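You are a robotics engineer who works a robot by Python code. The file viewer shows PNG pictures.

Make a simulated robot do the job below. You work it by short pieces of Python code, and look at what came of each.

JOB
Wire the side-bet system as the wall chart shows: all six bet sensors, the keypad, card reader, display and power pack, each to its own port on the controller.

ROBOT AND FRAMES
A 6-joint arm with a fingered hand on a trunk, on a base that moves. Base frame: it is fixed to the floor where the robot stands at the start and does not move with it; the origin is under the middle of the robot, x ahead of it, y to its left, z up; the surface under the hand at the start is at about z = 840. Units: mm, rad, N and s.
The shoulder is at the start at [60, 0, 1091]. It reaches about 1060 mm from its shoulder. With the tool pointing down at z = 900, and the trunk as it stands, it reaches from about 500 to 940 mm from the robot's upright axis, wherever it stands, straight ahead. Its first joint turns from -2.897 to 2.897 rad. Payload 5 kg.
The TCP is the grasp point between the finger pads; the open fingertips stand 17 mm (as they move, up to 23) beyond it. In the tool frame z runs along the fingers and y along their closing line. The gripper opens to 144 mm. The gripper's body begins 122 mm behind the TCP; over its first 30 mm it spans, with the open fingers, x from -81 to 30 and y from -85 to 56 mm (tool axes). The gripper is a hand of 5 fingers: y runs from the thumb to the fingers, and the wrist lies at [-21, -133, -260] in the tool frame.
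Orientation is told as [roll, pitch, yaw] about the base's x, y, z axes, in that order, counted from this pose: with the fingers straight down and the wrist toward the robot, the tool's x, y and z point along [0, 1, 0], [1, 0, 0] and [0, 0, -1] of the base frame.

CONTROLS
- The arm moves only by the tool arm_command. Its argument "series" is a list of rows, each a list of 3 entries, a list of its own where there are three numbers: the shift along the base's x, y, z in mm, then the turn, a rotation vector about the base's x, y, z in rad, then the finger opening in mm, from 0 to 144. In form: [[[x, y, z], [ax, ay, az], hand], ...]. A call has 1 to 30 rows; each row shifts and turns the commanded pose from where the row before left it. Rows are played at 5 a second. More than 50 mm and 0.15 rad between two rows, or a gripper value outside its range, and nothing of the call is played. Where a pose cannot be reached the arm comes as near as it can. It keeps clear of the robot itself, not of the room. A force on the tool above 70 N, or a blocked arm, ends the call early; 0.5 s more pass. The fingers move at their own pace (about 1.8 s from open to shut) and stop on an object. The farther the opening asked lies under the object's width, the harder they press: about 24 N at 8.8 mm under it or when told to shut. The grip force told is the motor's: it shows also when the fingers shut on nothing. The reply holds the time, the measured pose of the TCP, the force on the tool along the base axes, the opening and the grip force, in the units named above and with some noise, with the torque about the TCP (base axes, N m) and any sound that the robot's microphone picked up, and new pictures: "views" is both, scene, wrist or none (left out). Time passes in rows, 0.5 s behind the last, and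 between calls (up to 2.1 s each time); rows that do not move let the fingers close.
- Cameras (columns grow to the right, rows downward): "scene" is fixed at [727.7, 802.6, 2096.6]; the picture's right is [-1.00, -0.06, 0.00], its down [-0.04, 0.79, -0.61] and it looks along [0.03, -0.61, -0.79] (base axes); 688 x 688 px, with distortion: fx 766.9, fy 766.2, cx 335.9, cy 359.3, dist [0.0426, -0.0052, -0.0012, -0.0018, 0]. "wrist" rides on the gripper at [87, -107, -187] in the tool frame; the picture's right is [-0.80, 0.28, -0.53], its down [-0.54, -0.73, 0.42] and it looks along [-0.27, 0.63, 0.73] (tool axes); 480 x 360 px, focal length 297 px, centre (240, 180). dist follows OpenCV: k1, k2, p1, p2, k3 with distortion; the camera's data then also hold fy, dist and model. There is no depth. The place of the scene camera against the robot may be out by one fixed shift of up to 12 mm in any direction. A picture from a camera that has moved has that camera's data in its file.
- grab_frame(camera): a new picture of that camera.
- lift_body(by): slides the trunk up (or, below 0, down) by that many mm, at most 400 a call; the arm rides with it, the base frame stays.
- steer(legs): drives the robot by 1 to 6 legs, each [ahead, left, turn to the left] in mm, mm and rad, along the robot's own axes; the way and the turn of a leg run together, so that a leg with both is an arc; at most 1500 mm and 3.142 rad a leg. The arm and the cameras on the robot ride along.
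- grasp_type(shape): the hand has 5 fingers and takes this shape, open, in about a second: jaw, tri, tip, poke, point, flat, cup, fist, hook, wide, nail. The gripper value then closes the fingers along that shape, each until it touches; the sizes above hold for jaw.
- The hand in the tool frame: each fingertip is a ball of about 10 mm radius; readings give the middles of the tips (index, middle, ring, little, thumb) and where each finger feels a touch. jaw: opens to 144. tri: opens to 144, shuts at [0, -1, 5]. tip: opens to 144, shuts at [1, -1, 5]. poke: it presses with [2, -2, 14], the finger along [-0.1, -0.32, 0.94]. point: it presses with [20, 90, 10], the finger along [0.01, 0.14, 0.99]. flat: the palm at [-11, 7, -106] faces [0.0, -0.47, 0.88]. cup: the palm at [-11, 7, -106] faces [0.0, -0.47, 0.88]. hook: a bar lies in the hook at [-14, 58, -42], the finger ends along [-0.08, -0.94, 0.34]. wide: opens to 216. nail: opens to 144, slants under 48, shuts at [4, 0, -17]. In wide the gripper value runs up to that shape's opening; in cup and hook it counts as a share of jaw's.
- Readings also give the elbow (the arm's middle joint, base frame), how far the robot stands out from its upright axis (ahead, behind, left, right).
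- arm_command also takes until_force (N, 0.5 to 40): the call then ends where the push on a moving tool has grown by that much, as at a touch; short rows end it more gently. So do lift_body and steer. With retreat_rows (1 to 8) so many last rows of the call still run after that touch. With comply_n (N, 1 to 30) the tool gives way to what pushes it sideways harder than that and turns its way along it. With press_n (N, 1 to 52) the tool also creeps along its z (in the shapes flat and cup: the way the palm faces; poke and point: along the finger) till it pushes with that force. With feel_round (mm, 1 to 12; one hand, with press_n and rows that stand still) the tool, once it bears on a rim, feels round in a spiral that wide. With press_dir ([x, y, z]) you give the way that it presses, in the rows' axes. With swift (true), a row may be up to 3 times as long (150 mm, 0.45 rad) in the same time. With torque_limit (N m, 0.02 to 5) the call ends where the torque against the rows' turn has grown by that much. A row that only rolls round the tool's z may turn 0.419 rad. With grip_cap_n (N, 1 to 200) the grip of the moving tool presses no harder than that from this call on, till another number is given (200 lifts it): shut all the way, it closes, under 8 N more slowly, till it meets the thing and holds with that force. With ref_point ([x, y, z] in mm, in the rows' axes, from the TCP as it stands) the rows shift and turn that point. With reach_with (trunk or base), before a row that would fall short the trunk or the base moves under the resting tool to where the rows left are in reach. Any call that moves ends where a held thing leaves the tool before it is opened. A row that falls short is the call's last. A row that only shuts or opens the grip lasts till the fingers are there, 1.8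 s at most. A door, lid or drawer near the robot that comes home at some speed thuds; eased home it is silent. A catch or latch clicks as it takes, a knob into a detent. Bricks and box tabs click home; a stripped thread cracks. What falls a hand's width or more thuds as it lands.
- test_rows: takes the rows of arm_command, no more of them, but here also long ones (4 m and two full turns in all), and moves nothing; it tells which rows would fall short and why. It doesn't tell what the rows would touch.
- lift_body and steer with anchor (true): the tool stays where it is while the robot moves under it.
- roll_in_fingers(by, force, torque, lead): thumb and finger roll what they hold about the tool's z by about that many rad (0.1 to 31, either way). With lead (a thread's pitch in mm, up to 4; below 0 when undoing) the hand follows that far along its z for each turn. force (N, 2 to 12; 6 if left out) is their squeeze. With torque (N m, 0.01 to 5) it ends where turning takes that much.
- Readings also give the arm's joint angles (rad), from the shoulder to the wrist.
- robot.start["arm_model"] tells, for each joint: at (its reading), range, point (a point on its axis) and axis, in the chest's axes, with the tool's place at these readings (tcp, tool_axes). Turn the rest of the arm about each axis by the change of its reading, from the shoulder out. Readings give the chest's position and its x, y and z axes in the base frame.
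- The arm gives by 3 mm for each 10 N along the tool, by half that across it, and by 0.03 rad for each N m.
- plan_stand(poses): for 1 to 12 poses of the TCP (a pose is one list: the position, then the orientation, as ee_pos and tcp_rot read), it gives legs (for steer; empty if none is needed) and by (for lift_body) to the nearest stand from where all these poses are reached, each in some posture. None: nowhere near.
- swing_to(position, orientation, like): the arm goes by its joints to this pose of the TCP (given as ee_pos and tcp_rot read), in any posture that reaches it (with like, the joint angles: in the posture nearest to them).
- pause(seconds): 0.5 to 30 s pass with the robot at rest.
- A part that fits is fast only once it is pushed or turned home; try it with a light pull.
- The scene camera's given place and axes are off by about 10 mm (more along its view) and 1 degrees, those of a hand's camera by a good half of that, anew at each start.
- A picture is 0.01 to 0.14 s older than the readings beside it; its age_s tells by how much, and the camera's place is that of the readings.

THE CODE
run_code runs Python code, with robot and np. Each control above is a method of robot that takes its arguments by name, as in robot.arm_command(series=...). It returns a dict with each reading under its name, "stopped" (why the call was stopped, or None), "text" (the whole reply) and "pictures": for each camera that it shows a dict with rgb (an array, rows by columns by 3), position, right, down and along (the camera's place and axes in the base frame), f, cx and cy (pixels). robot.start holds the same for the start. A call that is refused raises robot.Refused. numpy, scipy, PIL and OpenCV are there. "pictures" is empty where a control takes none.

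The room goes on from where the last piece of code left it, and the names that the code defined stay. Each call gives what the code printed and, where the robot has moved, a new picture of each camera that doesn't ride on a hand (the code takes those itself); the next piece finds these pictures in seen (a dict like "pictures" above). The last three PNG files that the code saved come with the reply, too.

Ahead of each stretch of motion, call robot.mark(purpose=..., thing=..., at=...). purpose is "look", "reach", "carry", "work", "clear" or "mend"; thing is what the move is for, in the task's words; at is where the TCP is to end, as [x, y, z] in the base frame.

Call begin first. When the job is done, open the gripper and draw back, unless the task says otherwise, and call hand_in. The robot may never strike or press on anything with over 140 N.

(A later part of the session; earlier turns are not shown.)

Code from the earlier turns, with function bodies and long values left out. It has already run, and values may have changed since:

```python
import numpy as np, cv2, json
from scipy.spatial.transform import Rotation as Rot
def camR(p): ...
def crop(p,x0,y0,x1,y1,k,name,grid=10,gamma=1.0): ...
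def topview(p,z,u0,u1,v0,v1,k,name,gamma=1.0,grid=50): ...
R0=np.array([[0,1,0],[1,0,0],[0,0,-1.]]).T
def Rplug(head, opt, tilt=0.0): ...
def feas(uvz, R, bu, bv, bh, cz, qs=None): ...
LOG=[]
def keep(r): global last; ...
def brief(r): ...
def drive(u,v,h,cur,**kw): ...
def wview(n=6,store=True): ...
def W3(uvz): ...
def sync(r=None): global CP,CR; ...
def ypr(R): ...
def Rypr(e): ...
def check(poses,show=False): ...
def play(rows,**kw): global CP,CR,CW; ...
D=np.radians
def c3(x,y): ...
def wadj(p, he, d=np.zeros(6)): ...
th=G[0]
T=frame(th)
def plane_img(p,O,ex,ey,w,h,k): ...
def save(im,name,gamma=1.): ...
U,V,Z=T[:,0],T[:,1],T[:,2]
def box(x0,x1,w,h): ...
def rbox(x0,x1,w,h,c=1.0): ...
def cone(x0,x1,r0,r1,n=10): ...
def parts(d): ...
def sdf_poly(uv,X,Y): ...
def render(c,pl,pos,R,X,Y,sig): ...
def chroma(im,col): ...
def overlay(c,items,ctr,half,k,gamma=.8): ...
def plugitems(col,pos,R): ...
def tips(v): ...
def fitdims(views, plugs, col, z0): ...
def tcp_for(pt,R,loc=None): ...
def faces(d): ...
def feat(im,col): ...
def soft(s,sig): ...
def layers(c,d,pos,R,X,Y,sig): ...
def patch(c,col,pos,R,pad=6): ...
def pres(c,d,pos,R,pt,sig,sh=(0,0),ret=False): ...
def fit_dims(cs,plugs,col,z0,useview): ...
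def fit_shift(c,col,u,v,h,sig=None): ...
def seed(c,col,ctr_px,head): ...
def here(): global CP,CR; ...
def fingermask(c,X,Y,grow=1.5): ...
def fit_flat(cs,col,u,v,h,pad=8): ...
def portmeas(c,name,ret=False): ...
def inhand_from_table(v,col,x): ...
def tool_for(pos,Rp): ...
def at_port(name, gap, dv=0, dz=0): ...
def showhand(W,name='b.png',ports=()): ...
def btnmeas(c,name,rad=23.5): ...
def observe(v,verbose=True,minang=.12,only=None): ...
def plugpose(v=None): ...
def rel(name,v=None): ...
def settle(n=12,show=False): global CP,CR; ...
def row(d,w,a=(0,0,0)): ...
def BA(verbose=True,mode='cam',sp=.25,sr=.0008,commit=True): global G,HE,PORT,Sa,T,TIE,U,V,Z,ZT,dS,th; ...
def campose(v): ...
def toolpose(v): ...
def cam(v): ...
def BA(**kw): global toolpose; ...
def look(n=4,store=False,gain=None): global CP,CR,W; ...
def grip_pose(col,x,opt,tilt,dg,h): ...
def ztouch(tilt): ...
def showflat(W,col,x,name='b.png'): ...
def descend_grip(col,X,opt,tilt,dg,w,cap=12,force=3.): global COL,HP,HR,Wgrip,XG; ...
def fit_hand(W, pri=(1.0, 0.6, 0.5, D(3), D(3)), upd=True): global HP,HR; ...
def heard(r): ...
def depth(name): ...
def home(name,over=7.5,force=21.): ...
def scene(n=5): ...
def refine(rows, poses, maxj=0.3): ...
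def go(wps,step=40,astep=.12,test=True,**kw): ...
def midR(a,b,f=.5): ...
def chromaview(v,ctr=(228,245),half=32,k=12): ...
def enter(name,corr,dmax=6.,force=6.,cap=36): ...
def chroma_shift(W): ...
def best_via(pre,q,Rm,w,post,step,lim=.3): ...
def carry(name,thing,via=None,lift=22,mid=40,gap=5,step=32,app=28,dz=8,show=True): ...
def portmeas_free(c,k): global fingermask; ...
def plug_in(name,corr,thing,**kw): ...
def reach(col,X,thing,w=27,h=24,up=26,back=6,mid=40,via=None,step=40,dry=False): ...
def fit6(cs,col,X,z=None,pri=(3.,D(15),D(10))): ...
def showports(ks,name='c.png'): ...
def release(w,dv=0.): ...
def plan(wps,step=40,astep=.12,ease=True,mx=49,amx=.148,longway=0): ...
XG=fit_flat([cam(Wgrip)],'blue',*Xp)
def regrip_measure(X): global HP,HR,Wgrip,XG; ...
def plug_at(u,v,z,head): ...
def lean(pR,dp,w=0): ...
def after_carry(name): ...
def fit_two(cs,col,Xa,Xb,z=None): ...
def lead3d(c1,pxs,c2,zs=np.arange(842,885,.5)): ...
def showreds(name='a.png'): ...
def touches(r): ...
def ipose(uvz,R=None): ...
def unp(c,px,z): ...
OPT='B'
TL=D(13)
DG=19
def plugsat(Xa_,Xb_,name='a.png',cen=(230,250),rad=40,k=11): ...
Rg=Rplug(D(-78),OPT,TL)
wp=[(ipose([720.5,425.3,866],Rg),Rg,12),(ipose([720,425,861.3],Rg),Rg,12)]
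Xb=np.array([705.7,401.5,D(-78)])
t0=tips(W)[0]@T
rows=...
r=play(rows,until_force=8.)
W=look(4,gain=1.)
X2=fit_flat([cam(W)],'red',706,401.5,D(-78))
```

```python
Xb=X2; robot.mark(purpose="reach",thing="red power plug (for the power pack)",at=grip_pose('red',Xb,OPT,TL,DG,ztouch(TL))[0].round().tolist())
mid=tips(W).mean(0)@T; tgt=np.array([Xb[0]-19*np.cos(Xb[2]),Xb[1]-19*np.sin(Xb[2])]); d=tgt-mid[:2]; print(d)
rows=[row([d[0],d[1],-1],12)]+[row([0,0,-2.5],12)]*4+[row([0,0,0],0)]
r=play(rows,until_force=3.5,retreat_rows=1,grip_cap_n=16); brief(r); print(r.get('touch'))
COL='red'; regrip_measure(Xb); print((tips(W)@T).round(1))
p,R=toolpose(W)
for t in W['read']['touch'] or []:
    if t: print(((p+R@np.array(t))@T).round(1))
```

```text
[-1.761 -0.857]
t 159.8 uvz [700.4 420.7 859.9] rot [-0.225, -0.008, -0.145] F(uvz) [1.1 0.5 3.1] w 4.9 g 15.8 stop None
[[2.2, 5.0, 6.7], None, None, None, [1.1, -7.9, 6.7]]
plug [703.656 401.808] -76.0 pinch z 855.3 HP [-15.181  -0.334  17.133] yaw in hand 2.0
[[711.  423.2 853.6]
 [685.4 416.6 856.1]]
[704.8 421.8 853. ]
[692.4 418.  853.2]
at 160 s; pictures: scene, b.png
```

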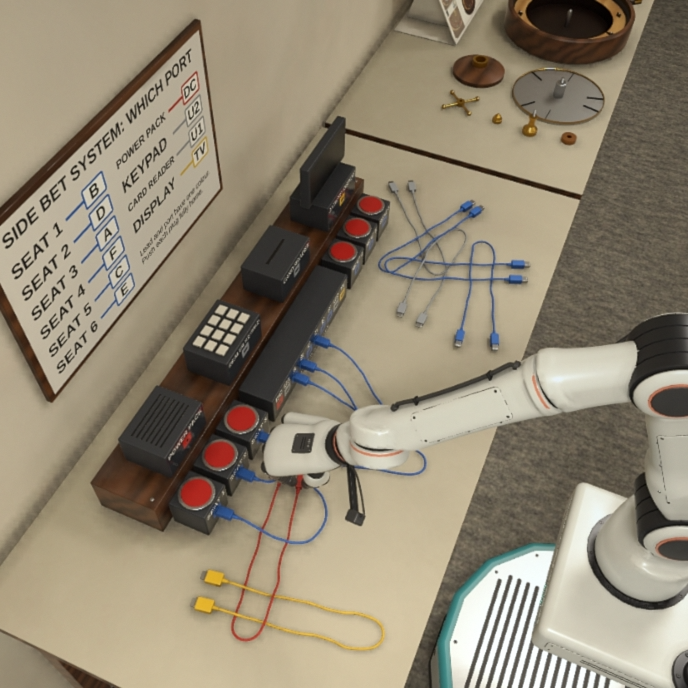

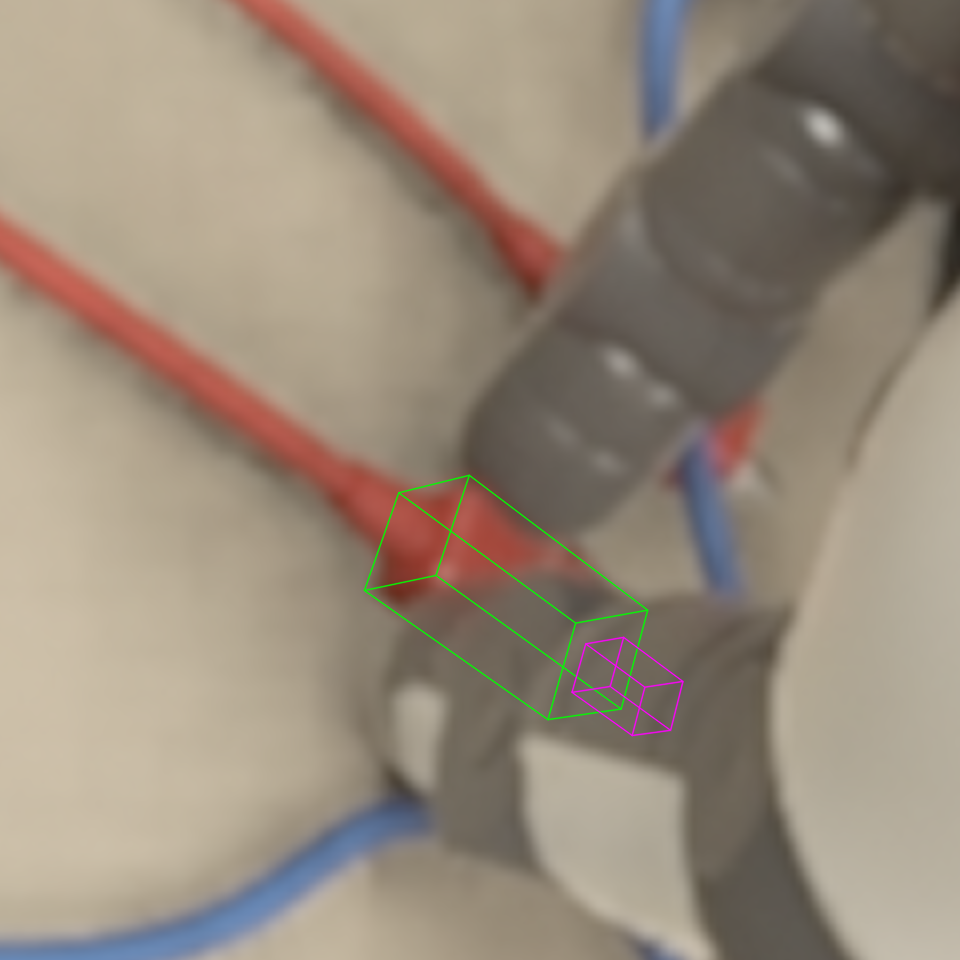

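```python
thing="red power plug to the POWER PACK port"
ax=T@np.array([np.cos(XG[2]),np.sin(XG[2]),0])
pe,Re=at_port('PP',5); pm,Rm=at_port('PP',30,dz=8)
q1=plug_at(712,440,895,-66); q2=plug_at(765,466,958,-30)
wp=[(CP-ax*14+Z*9,CR,0),(q1[0],q1[1],0),(q2[0],q2[1],0),(pm,Rm,0),(pe,Re,0)]
print(check(refine(*plan(wp,30))[1],True))
```

```text
[[-0.27  0.24  2.07 -0.96  0.33  0.69]
 [-0.29  0.21  2.04 -0.77  0.34  0.45]
 [-0.28  0.2   2.02 -0.6   0.33  0.23]
 [-0.27  0.19  2.   -0.42  0.33 -0.  ]
 [-0.25  0.19  1.98 -0.27  0.34 -0.21]
 [-0.24  0.19  1.96 -0.12  0.35 -0.41]
 [-0.22  0.19  1.94  0.01  0.38 -0.6 ]
 [-0.21  0.19  1.92  0.12  0.41 -0.77]
 [-0.18  0.2   1.87  0.27  0.49 -1.05]
 [-0.16  0.23  1.82  0.37  0.59 -1.28]
 [-0.13  0.26  1.75  0.42  0.69 -1.47]
 [-0.11  0.31  1.68  0.44  0.8  -1.64]
 [-0.09  0.37  1.59  0.45  0.94 -1.82]
 [-0.06  0.45  1.47  0.42  1.09 -1.99]
 [-0.05  0.54  1.33  0.37  1.24 -2.12]
 [-0.04  0.63  1.19  0.32  1.36 -2.19]
 [-0.03  0.71  1.06  0.29  1.41 -2.19]
 [-0.03  0.76  0.99  0.28  1.43 -2.18]]
(np.float64(9.072283507002825e-05), np.float64(0.2876120378298296), array([-0.034,  0.762,  0.   ,  0.988,  0.277,  1.433, -2.182]))
at 160 s; pictures: none, as the robot has not moved
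```

```python
robot.mark(purpose="carry",thing=thing,at=at_port('PP',-9)[0].round().tolist())
r=go(wp,30); e=after_carry('PP')
```

```text
t 163.8 uvz [847.8 475.9 970.1] rot [-0.214, -0.006, 1.184] F(uvz) [-0.4  0.5 -1.4] w 3.9 g 16.5 stop None
None [-0.033, 0.777, 0.0, 0.965, 0.267, 1.456, -2.182]
err [ 1.1  0.7 -1.3]
tip-port uvz [-4.04  0.85 -1.58] roll,pitch,yaw [0.02 0.54 0.21]
shift px rear, front [array([-0.6,  0.6]), None]
b2 [ 0.8 -0.1 26.3] 0.14 X | b1 [ 0.3 -0.4 25.2] 0.03
at 164 s; pictures: scene, b.png, a.png
```

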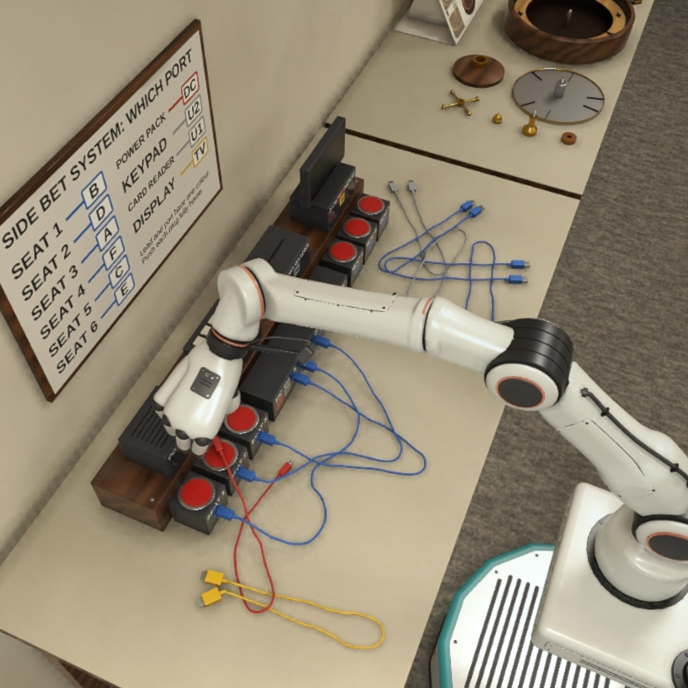

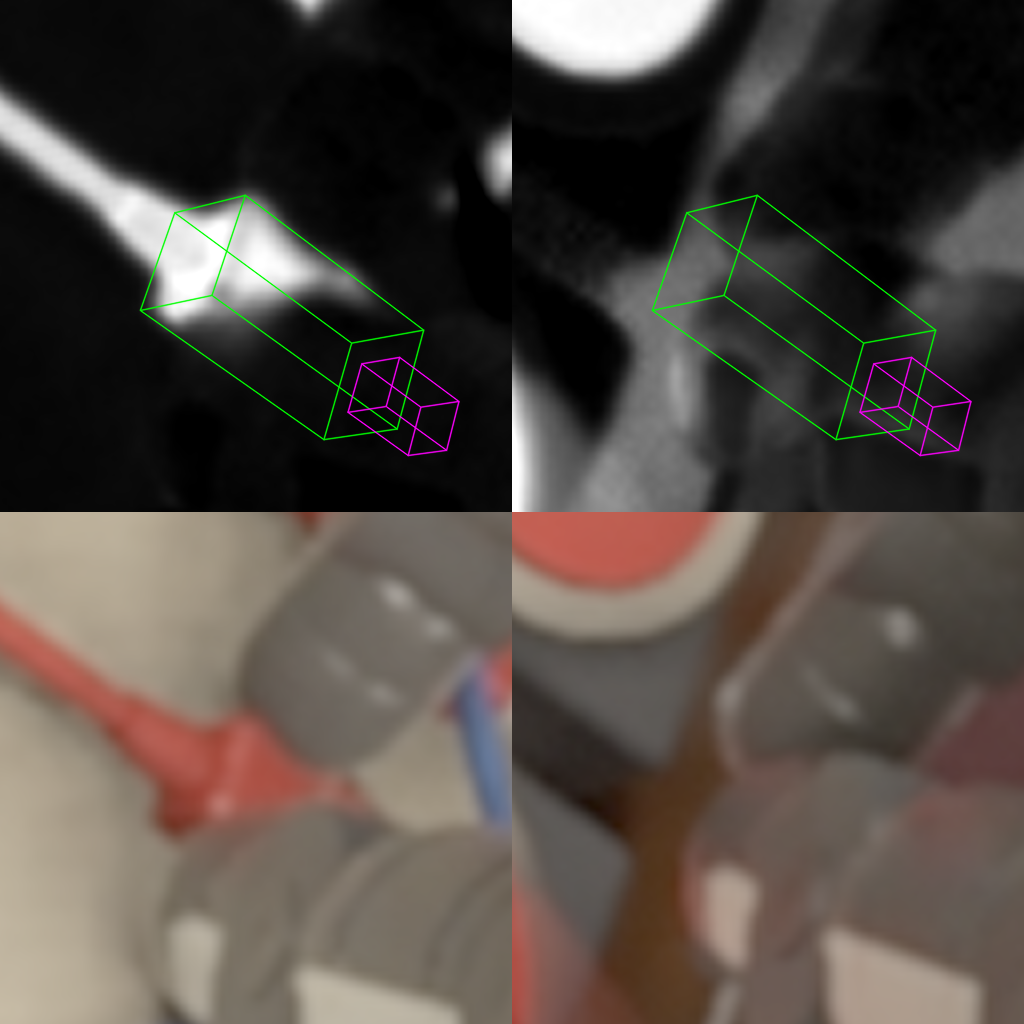

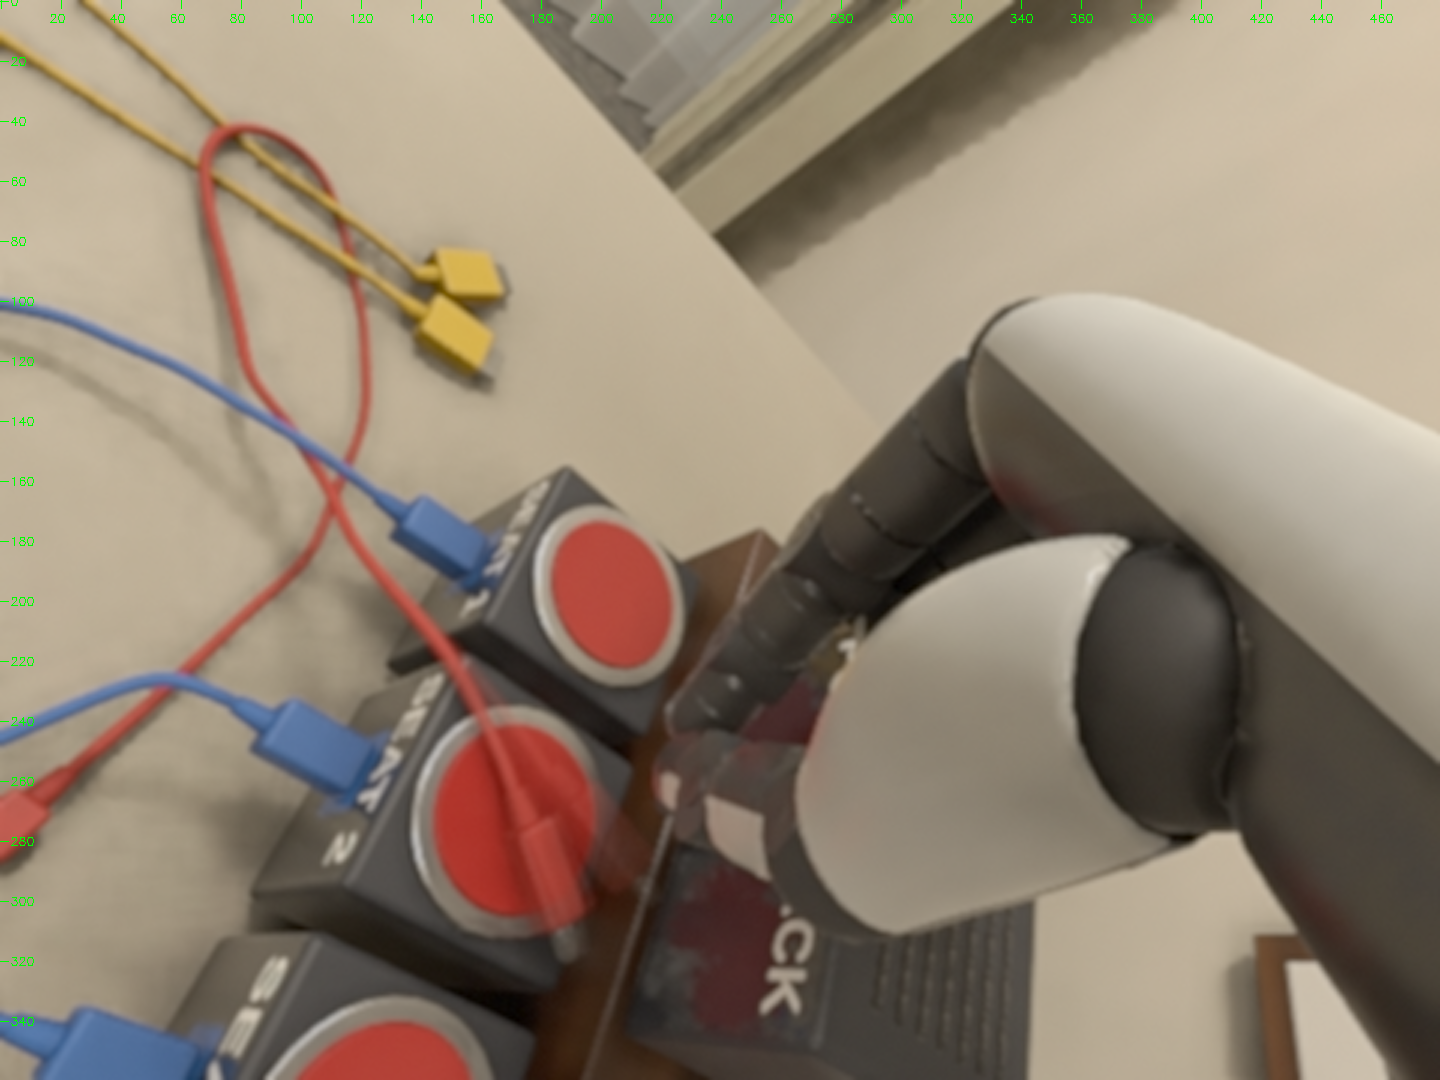

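```python
print(last['text'][-600:])
W=look(5,gain=1.); crop(W,0,0,480,360,3,'a.png',20,.7); print(W['read']['fingertips'], {k:W['read'][k] for k in W['read'] if 'open' in k or 'grip' in k or 'heard' in k})
SC=scene(6); crop(SC,150,380,330,660,4,'b.png',20,.8)
crop(W,120,200,260,340,7,'c.png',10,.7)
```

```text
orque: [0.0, 0.05, 0.0]
gripper_width: 3.9
grip_force: 16.5
shape: tip
fingertips: [[2.8, 6.1, 4.0], [-11.6, -4.1, -83.2], [-36.2, -6.5, -91.7], [-52.3, -8.1, -100.3], [0.6, -10.1, 2.9]]
joint angles: [-0.033, 0.777, 0.0, 0.965, 0.267, 1.456, -2.182]
elbow: [489.1, 168.8, 1262.1]
joints allow a turn about the tool's z of: [1.047, -0.349]
trunk travel left (down, up): [-445.0, 145.0]
robot x, y, heading: [164.1, 277.9, -0.358]
stands out: [850.0, 319.0, 319.0, 319.0]
chest position: [171.4, 277.3, 1034.7]
chest axes: [[0.9368, -0.3498, -0.002], [0.3498, 0.9368, -0.0006], [0.0021, -0.0001, 1.0]]
[[2.8, 6.1, 4.0], [-11.6, -4.1, -83.2], [-36.2, -6.5, -91.7], [-52.3, -8.1, -100.3], [0.6, -10.1, 2.9]] {'gripper_width': 3.9, 'grip_force': 16.5}
at 164 s; pictures: a.png, b.png, c.png
```

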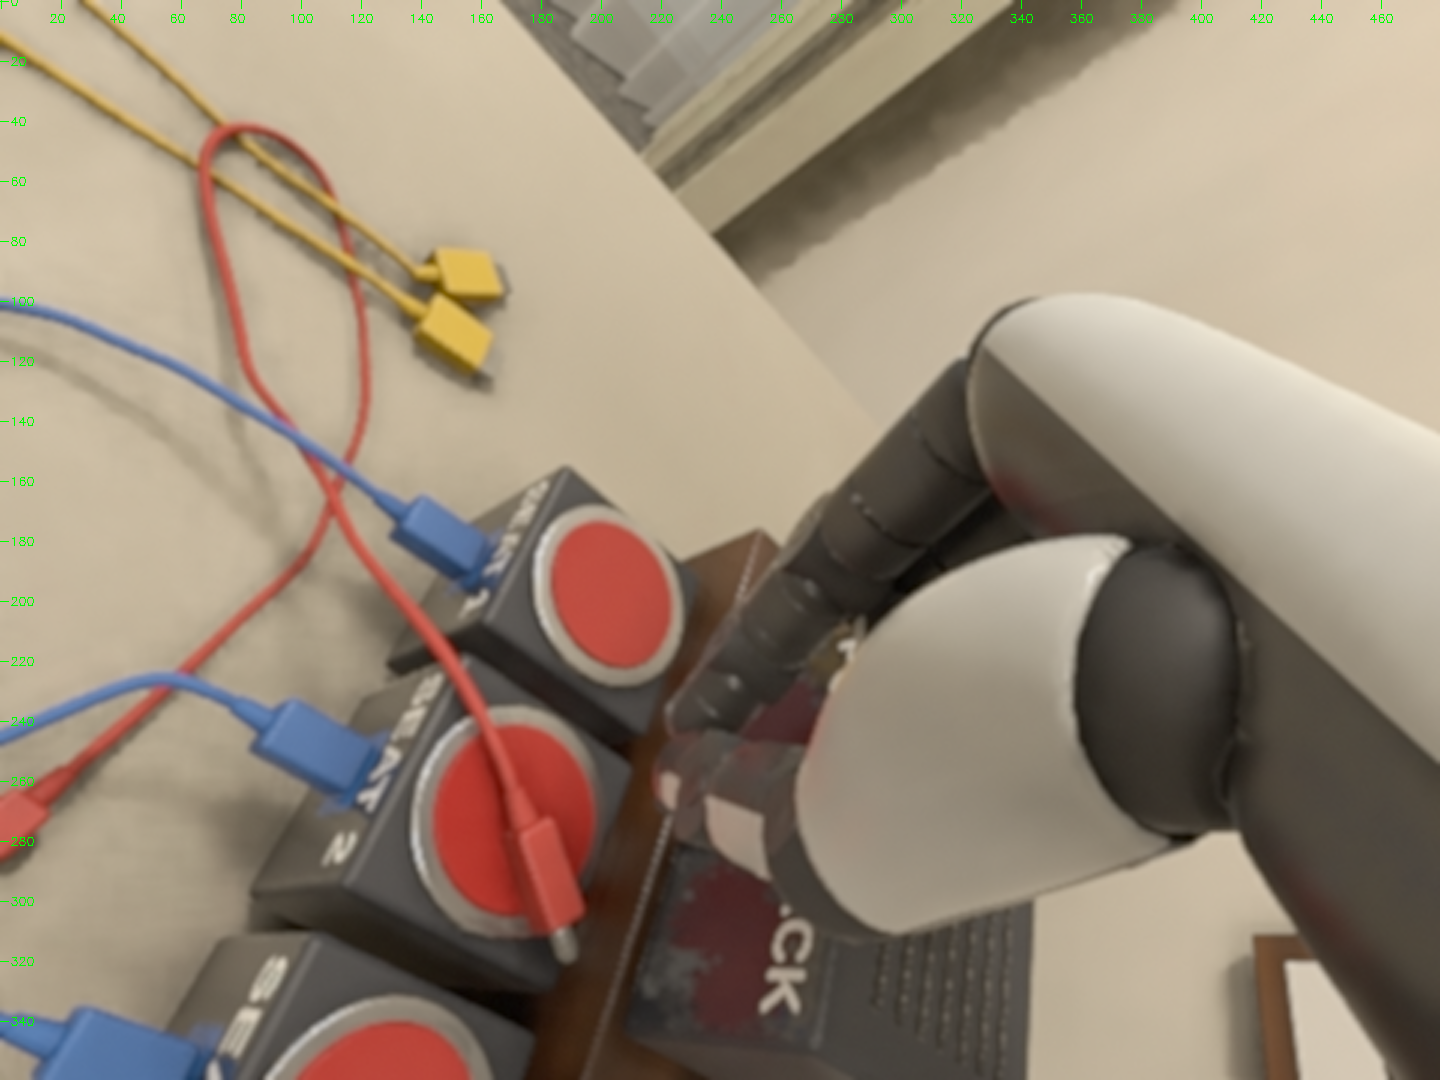

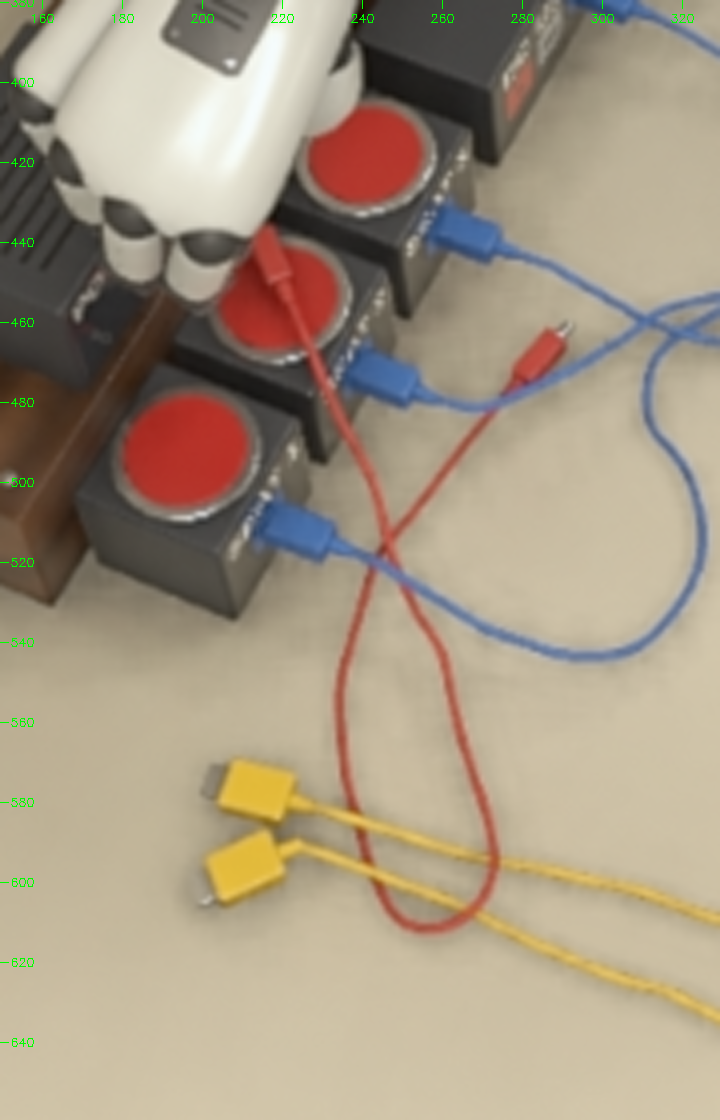

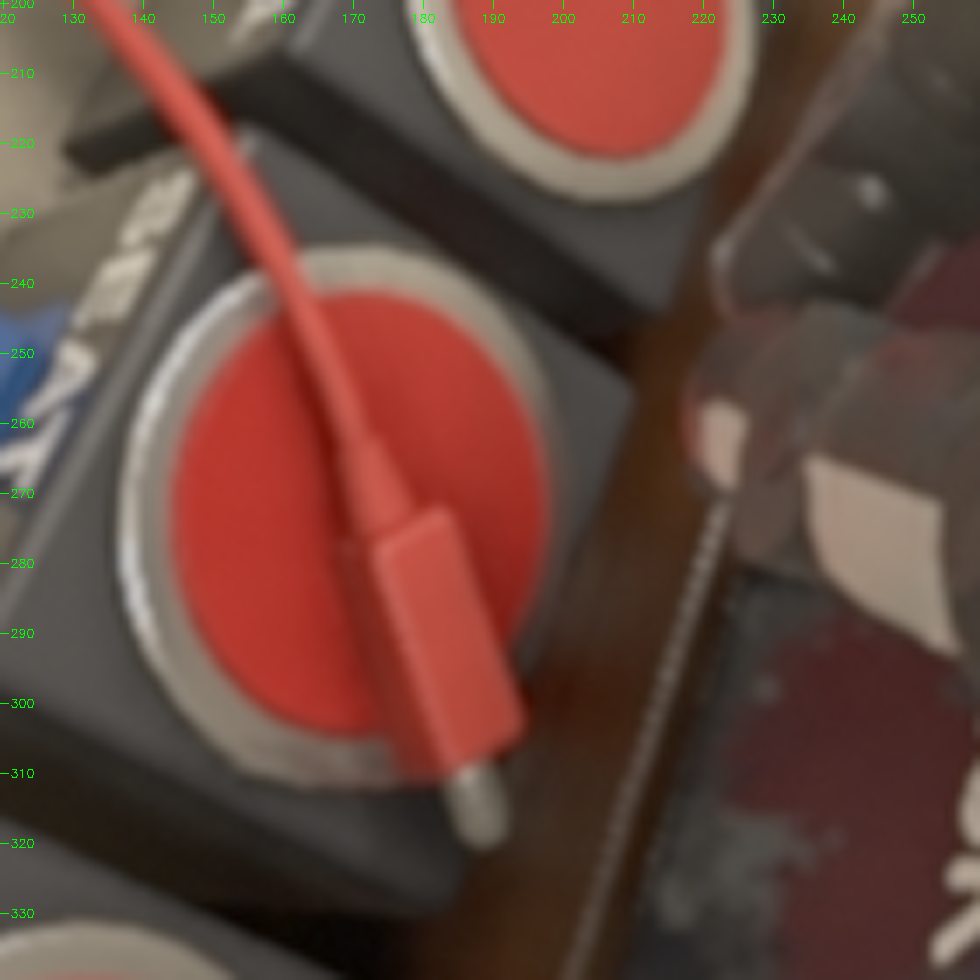

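```python
for i,r in enumerate(LOG):
    t=r.get('touch')
    if r.get('grip_force',0)>3 and t and t[0] and t[4]:
        f=np.array(r['fingertips']); p,R=toolpose({'read':r}) if True else None
        ci=np.array(t[0]); ct=np.array(t[4])
        print(i,round(r['time'],0) if 'time' in r else '',r['shape'],'w',r['gripper_width'],'g',r['grip_force'],'sep %.1f'%np.linalg.norm(f[0]-f[4]),'I',f[0],(ci-f[0]).round(1),'T',f[4],(ct-f[4]).round(1),'z I,T',(p+R@f[0])[2].round(1),(p+R@f[4])[2].round(1),'tilt',np.degrees(np.arccos(-R[2,2])).round(0))
```

```text
Traceback (most recent call last):
  File "code98", line 4, in <module>
    f=np.array(r['fingertips']); p,R=toolpose({'read':r}) if True else None
                                     ~~~~~~~~^^^^^^^^^^^^
  File "code34", line 6, in toolpose
    p,R=campose(v)
        ~~~~~~~^^^
  File "code34", line 4, in campose
    R=camR(v).T@MR; return v['position']-R@MP,R
      ~~~~^^^
  File "code2", line 12, in camR
    R=np.array([p['right'],p['down'],p['along']],float)
                ~^^^^^^^^^
KeyError: 'right'
at 164 s; pictures: none, as the robot has not moved
```

```python
print(LOG[-1].keys())
def rpose(r):
    return np.array(r['ee_pos'],float),Rot.from_euler('xyz',r['tcp_rot']).as_matrix()@R0
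for i,r in enumerate(LOG):
    t=r.get('touch')
    if r.get('grip_force',0)>3 and t and t[0] and t[4]:
        f=np.array(r['fingertips']); p,R=rpose(r)
        ci=np.array(t[0]); ct=np.array(t[4])
        print(i,r['shape'],'w',r['gripper_width'],'g',r['grip_force'],'sep %.1f'%np.linalg.norm(f[0]-f[4]),'I',f[0],(ci-f[0]).round(1),'T',f[4],(ct-f[4]).round(1),'z I,T',(p+R@f[0])[2].round(1),(p+R@f[4])[2].round(1),'tilt',np.degrees(np.arccos(-R[2,2])).round(0))
```

```text
dict_keys(['stopped', 'text', 'time', 'ee_pos', 'tcp_rot', 'wrist_force', 'torque', 'gripper_width', 'grip_force', 'shape', 'fingertips', 'joint angles', 'elbow', "joints allow a turn about the tool's z of", 'trunk travel left (down, up)', 'robot x, y, heading', 'stands out', 'chest position', 'chest axes'])
9 tip w 13.4 g 11.4 sep 31.9 I [ 0.7 14.9  5.4] [-0.3 -7.8 -0.3] T [ -0.5 -17.    4.3] [0.7 9.1 0. ] z I,T 853.1 853.6 tilt 15.0
10 tip w 13.3 g 11.6 sep 31.9 I [ 0.7 14.9  5.4] [ 0.  -6.6 -0.4] T [ -0.5 -17.    4.3] [ 0.8  8.9 -0.8] z I,T 887.3 887.8 tilt 15.0
11 tip w 13.3 g 11.9 sep 31.9 I [ 0.7 14.9  5.4] [ 1.  -6.9 -0.3] T [ -0.5 -17.    4.3] [ 0.6  9.  -0.5] z I,T 879.4 880.1 tilt 15.0
12 tip w 13.3 g 12.2 sep 31.9 I [ 0.7 14.9  5.4] [ 0.2 -6.3 -0.1] T [ -0.5 -17.    4.3] [ 0.6  8.3 -0.5] z I,T 881.7 882.0 tilt 15.0
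13 tip w 14.5 g 12.4 sep 32.5 I [ 0.7 14.9  5.4] [ 0.3 -7.2 -0.4] T [  0.2 -17.6   4.2] [0.9 8.  0.4] z I,T 880.8 881.5 tilt 15.0
14 tip w 14.6 g 11.7 sep 32.5 I [ 0.7 14.9  5.4] [ 0.  -6.8  0.1] T [  0.2 -17.6   4.2] [ 0.9  8.6 -0.2] z I,T 880.7 881.4 tilt 15.0
15 tip w 13.0 g 19.5 sep 30.7 I [ 0.7 14.9  5.4] [ 0.9 -6.9 -0.6] T [  0.  -15.8   4.4] [ 0.2  8.  -0.5] z I,T 881.4 881.9 tilt 15.0
16 tip w 13.1 g 19.9 sep 31.0 I [ 0.7 14.9  5.4] [-0.1 -6.6 -0.1] T [ -1.1 -15.9   2.5] [0.2 8.9 1.2] z I,T 881.1 883.2 tilt 15.0
19 tip w 11.8 g 12.0 sep 31.6 I [ 2.6 14.9  6. ] [-1.8 -6.  -1.2] T [  0.  -16.5   3.4] [0.9 8.3 0.2] z I,T 852.7 854.7 tilt 10.0
20 tip w 11.9 g 12.6 sep 31.6 I [ 2.6 14.9  6. ] [-1.7 -6.5 -1.1] T [  0.  -16.5   3.4] [1.2 7.8 0.3] z I,T 878.4 880.4 tilt 10.0
21 tip w 10.8 g 20.4 sep 31.6 I [ 2.6 13.9  5.8] [-1.8 -6.8 -0.9] T [ -1.6 -17.3   3.5] [2.2 8.4 0.2] z I,T 880.9 882.3 tilt 10.0
22 tip w 10.7 g 20.1 sep 30.8 I [ 0.8 15.   5.8] [ 0.1 -7.4  0.4] T [ -3.  -15.5   3.9] [2.6 7.3 0.2] z I,T 881.1 882.2 tilt 10.0
25 tip w 25.1 g 5.3 sep 35.6 I [ 0.4 17.6  4.5] [ 1.  -8.3 -0.3] T [  0.4 -18.    3. ] [-0.5 11.4 -0.5] z I,T 853.3 854.6 tilt 15.0
26 tip w 20.6 g 5.2 sep 33.3 I [ 0.3 16.6  5.4] [ 1.2 -7.7 -0.3] T [  0.2 -16.7   4. ] [-1.3  9.4 -0.7] z I,T 852.8 854.0 tilt 15.0
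27 tip w 18.0 g 7.2 sep 32.6 I [ 0.8 15.9  4.7] [-0.4 -7.2  0.2] T [  0.6 -16.7   3.4] [0.6 9.9 0.2] z I,T 853.4 854.6 tilt 15.0
28 tip w 17.9 g 7.1 sep 32.6 I [ 0.8 15.9  4.7] [ 0.4 -8.3  0.4] T [  0.6 -16.7   3.4] [0.6 7.8 0. ] z I,T 853.4 854.6 tilt 15.0
29 tip w 17.4 g 10.8 sep 32.0 I [ 1.3 15.9  5.6] [ 0.8 -6.8  0.2] T [  1.2 -16.    3.1] [-0.2  9.   0.4] z I,T 852.5 854.8 tilt 15.0
30 tip w 15.8 g 12.6 sep 30.6 I [ 1.4 15.3  5.7] [-0.4 -6.2 -0.4] T [  0.4 -15.1   2.7] [0.7 7.3 2.2] z I,T 878.3 881.3 tilt 15.0
31 tip w 16.1 g 23.5 sep 31.6 I [ 1.2 16.2  4.8] [-0.2 -7.4 -0.4] T [  1.6 -15.3   2.9] [1.1 8.6 2.5] z I,T 880.9 882.5 tilt 15.0
32 tip w 16.8 g 24.6 sep 30.1 I [ 4.1 14.8  4.8] [ 0.2 -6.7 -0.4] T [  4.3 -15.3   4.1] [-0.4  7.6  1.2] z I,T 882.1 882.6 tilt 14.0
35 tip w 6.6 g 16.4 sep 31.0 I [ 1.7 12.8  6.3] [-0.8 -6.1  0.9] T [ -0.7 -18.1   4.8] [ 1.   8.4 -0.1] z I,T 852.0 854.1 tilt 15.0
36 tip w 6.6 g 15.7 sep 31.4 I [ 1.7 12.8  6.3] [-1.1 -7.1 -0.4] T [  0.4 -18.5   4.2] [0.1 8.  1.7] z I,T 878.9 881.3 tilt 15.0
37 tip w 4.9 g 22.4 sep 30.2 I [ 2.7 12.9  6.6] [-1.5 -7.3 -0.1] T [  0.3 -17.1   3.9] [-0.5  7.3  2.2] z I,T 879.6 882.9 tilt 15.0
38 tip w 5.3 g 21.9 sep 30.0 I [ 1.7 12.9  5.9] [ 0.4 -7.3  1.3] T [  1.9 -17.1   5.4] [1.2 7.2 0.1] z I,T 881.2 881.7 tilt 14.0
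41 tip w 11.2 g 16.1 sep 31.9 I [ 0.7 13.9  6. ] [ 2.  -5.9  0.9] T [  0.4 -17.9   3.7] [-0.6  8.3  0.1] z I,T 851.3 853.5 tilt 12.0
42 tip w 11.1 g 11.0 sep 31.9 I [ 0.7 13.9  6. ] [ 0.3 -6.1 -2.3] T [  0.4 -17.9   3.7] [-0.7  8.8  1.2] z I,T 879.6 881.9 tilt 12.0
43 tip w 9.8 g 24.1 sep 31.4 I [ 0.2 13.5  5.9] [ 0.3 -6.6 -0.5] T [  0.3 -17.8   4.1] [0.2 8.1 0.8] z I,T 880.2 881.9 tilt 12.0
44 tip w 9.6 g 24.1 sep 30.0 I [ 2.  12.1  4.9] [-0.5 -4.3  0.6] T [  1.9 -17.9   4. ] [-0.6  7.4 -0.2] z I,T 882.1 882.8 tilt 11.0
47 tip w 15.8 g 12.9 sep 32.0 I [ 1.  20.3  4.7] [-0.2 -8.6  0.3] T [ -0.1 -11.7   4.4] [0.5 7.7 0. ] z I,T 851.9 852.3 tilt 10.0
48 tip w 15.9 g 8.4 sep 31.5 I [ 1.  20.3  4.7] [-0.3 -7.4  0.3] T [  0.3 -11.1   2.5] [0.3 7.5 2. ] z I,T 878.3 880.4 tilt 10.0
49 tip w 13.3 g 8.5 sep 31.4 I [ 1.2 19.7  6.4] [-0.4 -6.8 -1.3] T [  0.1 -11.5   3.4] [-0.1  9.3  0.5] z I,T 876.6 879.5 tilt 10.0
50 tip w 14.8 g 8.1 sep 31.0 I [ 1.7 19.4  4.7] [-0.4 -6.5 -0.1] T [  0.1 -11.5   3.4] [-0.4  8.7  0.6] z I,T 879.1 880.3 tilt 10.0
51 tip w 14.8 g 23.1 sep 31.0 I [ 1.7 19.4  4.7] [-0.2 -6.6  0.2] T [  0.1 -11.5   3.4] [0.1 7.6 0.8] z I,T 879.8 881.1 tilt 10.0
52 tip w 14.3 g 24.4 sep 31.0 I [ 0.8 19.7  5. ] [-0.8 -6.4  0.3] T [ -2.8 -11.    2.8] [-0.5  7.9 -0.2] z I,T 879.8 881.5 tilt 10.0
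71 tip w 4.9 g 15.8 sep 26.6 I [ 2.2 11.3  6.1] [ 0.  -6.3  0.6] T [  0.5 -15.1   3.8] [0.6 7.2 2.9] z I,T 853.6 856.0 tilt 13.0
at 164 s; pictures: none, as the robot has not moved
```

```python
c=cam(W)
def ray(c,px):
    R=camR(c); x=(np.array(px,float)-[c['cx'],c['cy']])/c['f']
    if 'dist' in c:
        K=np.array([[c['f'],0,c['cx']],[0,c.get('fy',c['f']),c['cy']],[0,0,1]]); x=cv2.undistortPoints(np.array([[px]],float),K,np.array(c['dist'],float))[0,0]
    d=R.T@np.array([x[0],x[1],1.]); return np.array(c['position'],float),d/np.linalg.norm(d)
def tri(obs):
    A=np.zeros((3,3)); b=np.zeros(3)
    for c_,px in obs:
        o,d=ray(c_,px); M=np.eye(3)-np.outer(d,d); A+=M; b+=M@o
    X=np.linalg.solve(A,b); return (X@T).round(1),[round(np.linalg.norm(np.cross(X-ray(c_,px)[0],ray(c_,px)[1])),1) for c_,px in obs]
def onu(c,px,u):
    o,d=ray(c,px); t=(u-o@U)/(d@U); return ((o+t*d)@T).round(1)
print({k:(PORT[k]@T).round(1) for k in PORT if k[0]=='b'})
for z in (922,924,926): print(z,[unp(c,px,z) for px in[(173.3,278),(183.2,272),(194.3,303),(184,309.5)]])
print('PP top edge',onu(c,(271,330),879.5),onu(c,(281,280),879.5),'bottom',onu(c,(209,340),879.5))
print('shelf edge',[unp(c,px,onu(c,(209,340),879.5)[2]) for px in[(222,272),(203,335)]])
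crop(SC,195,415,255,495,12,'b.png',10,.8)
```

```text
{'b3': array([834.8, 374.1, 911.1]), 'b4': array([834.8, -85.9, 911.1]), 'b2': array([834.8, 453.9, 911.1]), 'b5': array([ 834.8, -165.7,  911.1]), 'b1': array([834.8, 533.7, 911.1]), 'b6': array([ 834.8, -245.5,  911.1])}
922 [array([832.1, 446.3, 922. ]), array([838.4, 454.5, 922. ]), array([858.8, 437.7, 922. ]), array([851.7, 429.6, 922. ])]
924 [array([831. , 445.6, 924. ]), array([837.3, 453.7, 924. ]), array([857.5, 437.1, 924. ]), array([850.5, 429.1, 924. ])]
926 [array([830. , 444.9, 926. ]), array([836.1, 452.9, 926. ]), array([856.2, 436.5, 926. ]), array([849.2, 428.5, 926. ])]
PP top edge [879.5 426.4 989.3] [879.5 461.6 989.9] bottom [879.5 417.1 928.1]
shelf edge [array([871.4, 470.3, 928.1]), array([872.4, 418.3, 928.1])]
at 164 s; pictures: b.png
```

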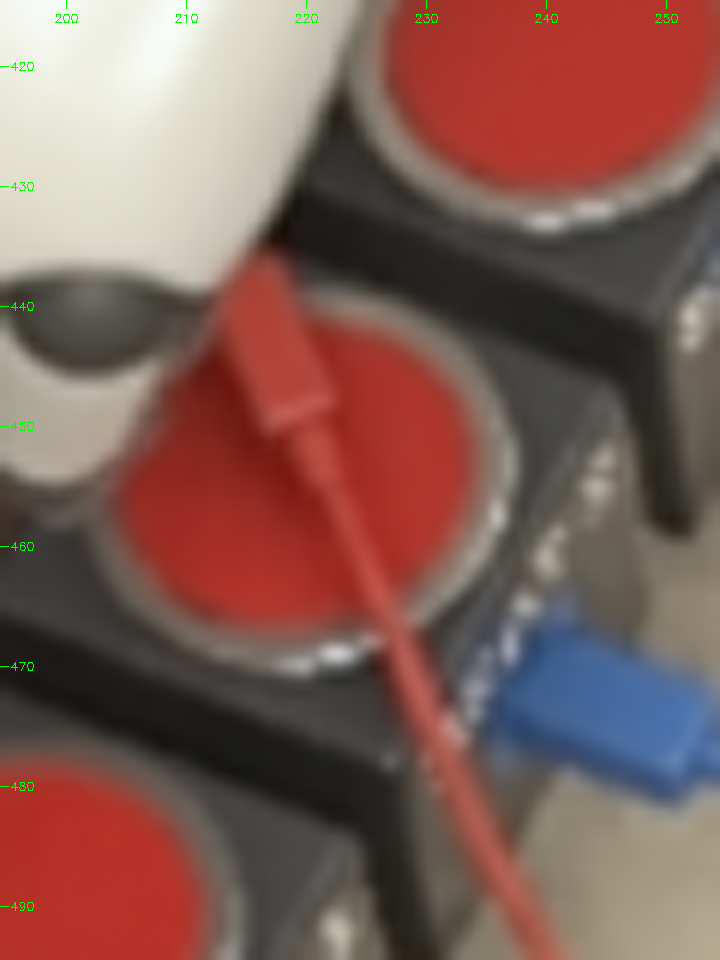

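```python
for a,b in[((183.2,272),(216.4,450.1)),((173.3,278),(222.0,447.7)),((184,309.5),(217.7,435.3))]: print(tri([(c,a),(SC,b)]))
# cable samples: wrist px against scene polyline
wpx=[(171,263),(166,250),(159,235),(150,217),(135,198),(120,180),(110,162),(96,142),(84,125)]
spoly=np.array([(221,453.5),(223.5,459),(227,466.5),(231,475.5),(235,485),(240,494),(244,504),(246.5,514),(250,524),(255,534),(260,543),(263,556)])
ss=np.linspace(0,len(spoly)-1,400); sp=np.c_[np.interp(ss,np.arange(len(spoly)),spoly[:,0]),np.interp(ss,np.arange(len(spoly)),spoly[:,1])]
for a in wpx:
    res=[tri([(c,a),(SC,b)]) for b in sp[::2]]
    o,d=ray(c,a); best=min(range(len(res)),key=lambda i:np.linalg.norm(np.cross(W3(res[i][0])-o,d)))
    print(a,res[best])
topview(SC,846,440,900,200,760,2.2,'a.png',grid=20)
```

```text
(array([838.2, 454.2, 922.6]), [np.float64(0.1), np.float64(0.1)])
(array([831.9, 446.1, 922.5]), [np.float64(0.0), np.float64(0.0)])
(array([849.6, 428.7, 925.5]), [np.float64(0.0), np.float64(0.0)])
(171, 263) (array([827. , 457. , 918.1]), [np.float64(0.1), np.float64(0.1)])
(166, 250) (array([818.3, 464.3, 917.1]), [np.float64(0.1), np.float64(0.1)])
(159, 235) (array([807.9, 472.7, 914.9]), [np.float64(0.1), np.float64(0.1)])
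(150, 217) (array([795.2, 483.1, 911.7]), [np.float64(0.1), np.float64(0.1)])
(135, 198) (array([779.1, 495.2, 900.6]), [np.float64(0.0), np.float64(0.0)])
(120, 180) (array([762.5, 507.2, 889.1]), [np.float64(0.0), np.float64(0.0)])
(110, 162) (array([748.3, 522.1, 878.5]), [np.float64(0.1), np.float64(0.1)])
(96, 142) (array([728.9, 538.5, 865. ]), [np.float64(0.1), np.float64(0.1)])
(84, 125) (array([711.7, 549.9, 858.3]), [np.float64(0.1), np.float64(0.1)])
at 164 s; pictures: a.png
```

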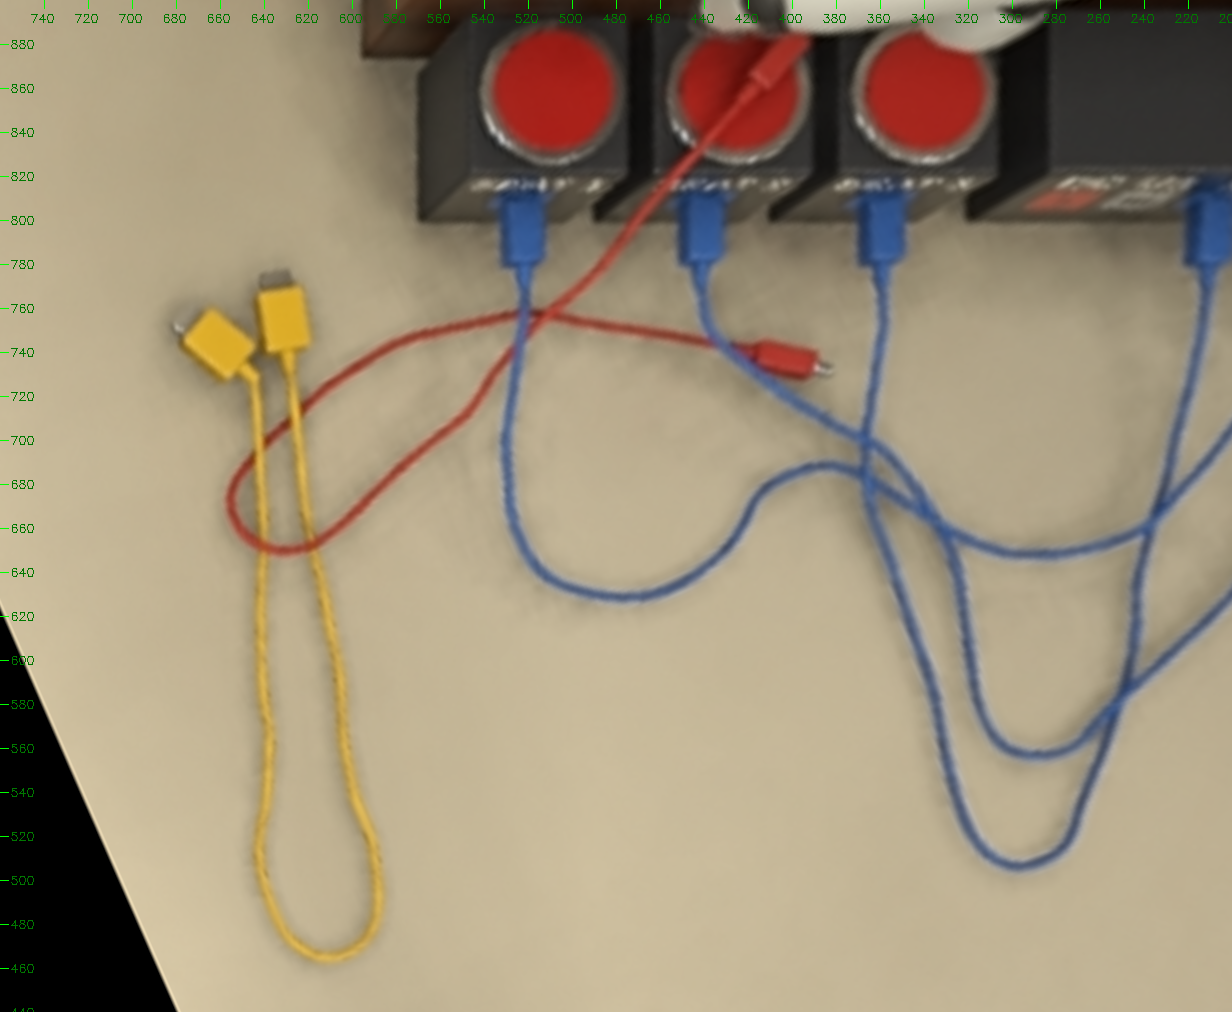

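```python
HANDPTS=np.array([[-16,53,-39,11],[-39,50,-48,11],[-60,42,-65,10],[-14,25,-42,10],[-38,22,-50,10],[-56,18,-65,10],[5,45,-40,11],[9,50,-100,14],[-16,50,-100,14],[-40,48,-105,14],[-64,42,-112,14],[-68,0,-130,14],[-68,-40,-160,14],[10,-55,-70,22],[0,-35,-25,12],[87,-107,-187,22]],float)
BOXES={'PP':[879.5,960,412,540,928,990],'KP':[879.5,960,200,330,928,1000],'CR':[879.5,960,-20,110,928,992],'DP':[879.5,960,-260,-110,928,992],'shelf':[871.5,980,-300,595,840,928],'low':[799.6,872,-282,569,840,911]}
def clear(p,R,pts=None):
    P=((HANDPTS if pts is None else pts)[:,:3]@R.T+p)@T; rad=(HANDPTS if pts is None else pts)[:,3]; best=(1e9,)
    for k,b in BOXES.items():
        lo=np.array(b[0::2]); hi=np.array(b[1::2]); d=np.linalg.norm(np.maximum(np.maximum(lo-P,P-hi),0),axis=1)-rad
        if d.min()<best[0]: best=(round(d.min(),1),k,int(d.argmin()))
    return best
print('now',clear(CP,CR))
hb=D(-41); gp=np.array([855.4-18*np.cos(hb),432.4-18*np.sin(hb),923.6])
for tl in(35,40,45,50):
    Rg=Rplug(hb,'B',D(tl)); pg=tcp_for(W3(gp),Rg); Ri=Rplug(0,'B',D(tl-7)); pi_=tcp_for(PORT['PP']-U*18+Z*6,Ri)
    print(tl,clear(pg,Rg),feas(pg@T,Rg,57,317.5,th,1035,[[-.1,.5,0,1.5,0,.8,-1.6]]),feas(pi_@T,Ri,57,317.5,th,1035))
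Rg=Rplug(hb,'B',D(45)); pg=tcp_for(W3(gp),Rg); ax=T@np.array([np.cos(hb),np.sin(hb),0])
Rm=Rplug(D(-14),'B',D(33))
wp=[(tcp_for(W3([838,464,962]),Rm),Rm,12),(pg+Z*21-ax*5,Rg,20)]
rows,poses=refine(*plan(wp,30,.11)); print(check(poses,True)); print([clear(*x) for x in poses])
```

```text
now (np.float64(21.1), 'PP', 0)
35 (np.float64(-8.2), 'PP', 1) (array([-0.211,  0.428,  0.   ,  1.711, -0.074,  0.167, -0.867]), np.float64(0.06881280882516566)) (array([-0.037,  0.623,  0.   ,  1.266,  0.528,  1.089, -2.396]), np.float64(0.28998367360916877))
40 (np.float64(-3.9), 'PP', 1) (array([-0.24 ,  0.417,  0.   ,  1.763, -0.975,  0.102,  0.029]), np.float64(0.036154713614964105)) (array([-0.039,  0.568,  0.   ,  1.379,  0.65 ,  0.974, -2.501]), np.float64(0.29075936013649306))
45 (np.float64(0.4), 'PP', 1) (array([-0.268,  0.412,  0.   ,  1.811, -1.926,  0.167,  0.912]), np.float64(0.056336559505886084)) (array([-0.04 ,  0.522,  0.   ,  1.48 ,  0.791,  0.875, -2.635]), np.float64(0.276276886605666))
50 (np.float64(4.7), 'PP', 1) (array([-0.295,  0.415,  0.   ,  1.853, -2.26 ,  0.285,  1.15 ]), np.float64(0.09917000642385654)) (array([-0.041,  0.485,  0.   ,  1.572,  0.956,  0.794, -2.802]), np.float64(0.2551568133582787))
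[[-0.04  0.7   1.1   0.33  1.33 -2.19]
 [-0.04  0.59  1.29  0.45  1.12 -2.22]
 [-0.06  0.5   1.45  0.57  0.92 -2.25]
 [-0.07  0.43  1.57  0.69  0.75 -2.27]
 [-0.1   0.39  1.66  0.79  0.59 -2.27]
 [-0.13  0.36  1.74  0.9   0.43 -2.26]
 [-0.17  0.34  1.79  1.01  0.26 -2.24]
 [-0.21  0.33  1.83  1.03  0.09 -2.12]
 [-0.23  0.34  1.83  0.    0.02 -1.02]
 [-0.26  0.34  1.84 -1.62  0.08  0.61]
 [-0.28  0.35  1.83 -1.68  0.17  0.67]]
(np.float64(0.0019011107884366804), np.float64(1.628403976674023), array([-0.278,  0.354,  0.   ,  1.832, -1.683,  0.167,  0.67 ]))
[(np.float64(23.7), 'PP', 0), (np.float64(28.0), 'PP', 0), (np.float64(30.6), 'PP', 0), (np.float64(31.5), 'PP', 0), (np.float64(30.4), 'PP', 0), (np.float64(27.9), 'PP', 0), (np.float64(24.0), 'PP', 0), (np.float64(18.9), 'PP', 0), (np.float64(15.8), 'PP', 0), (np.float64(13.0), 'PP', 0), (np.float64(9.7), 'PP', 0)]
at 164 s; pictures: none, as the robot has not moved
```

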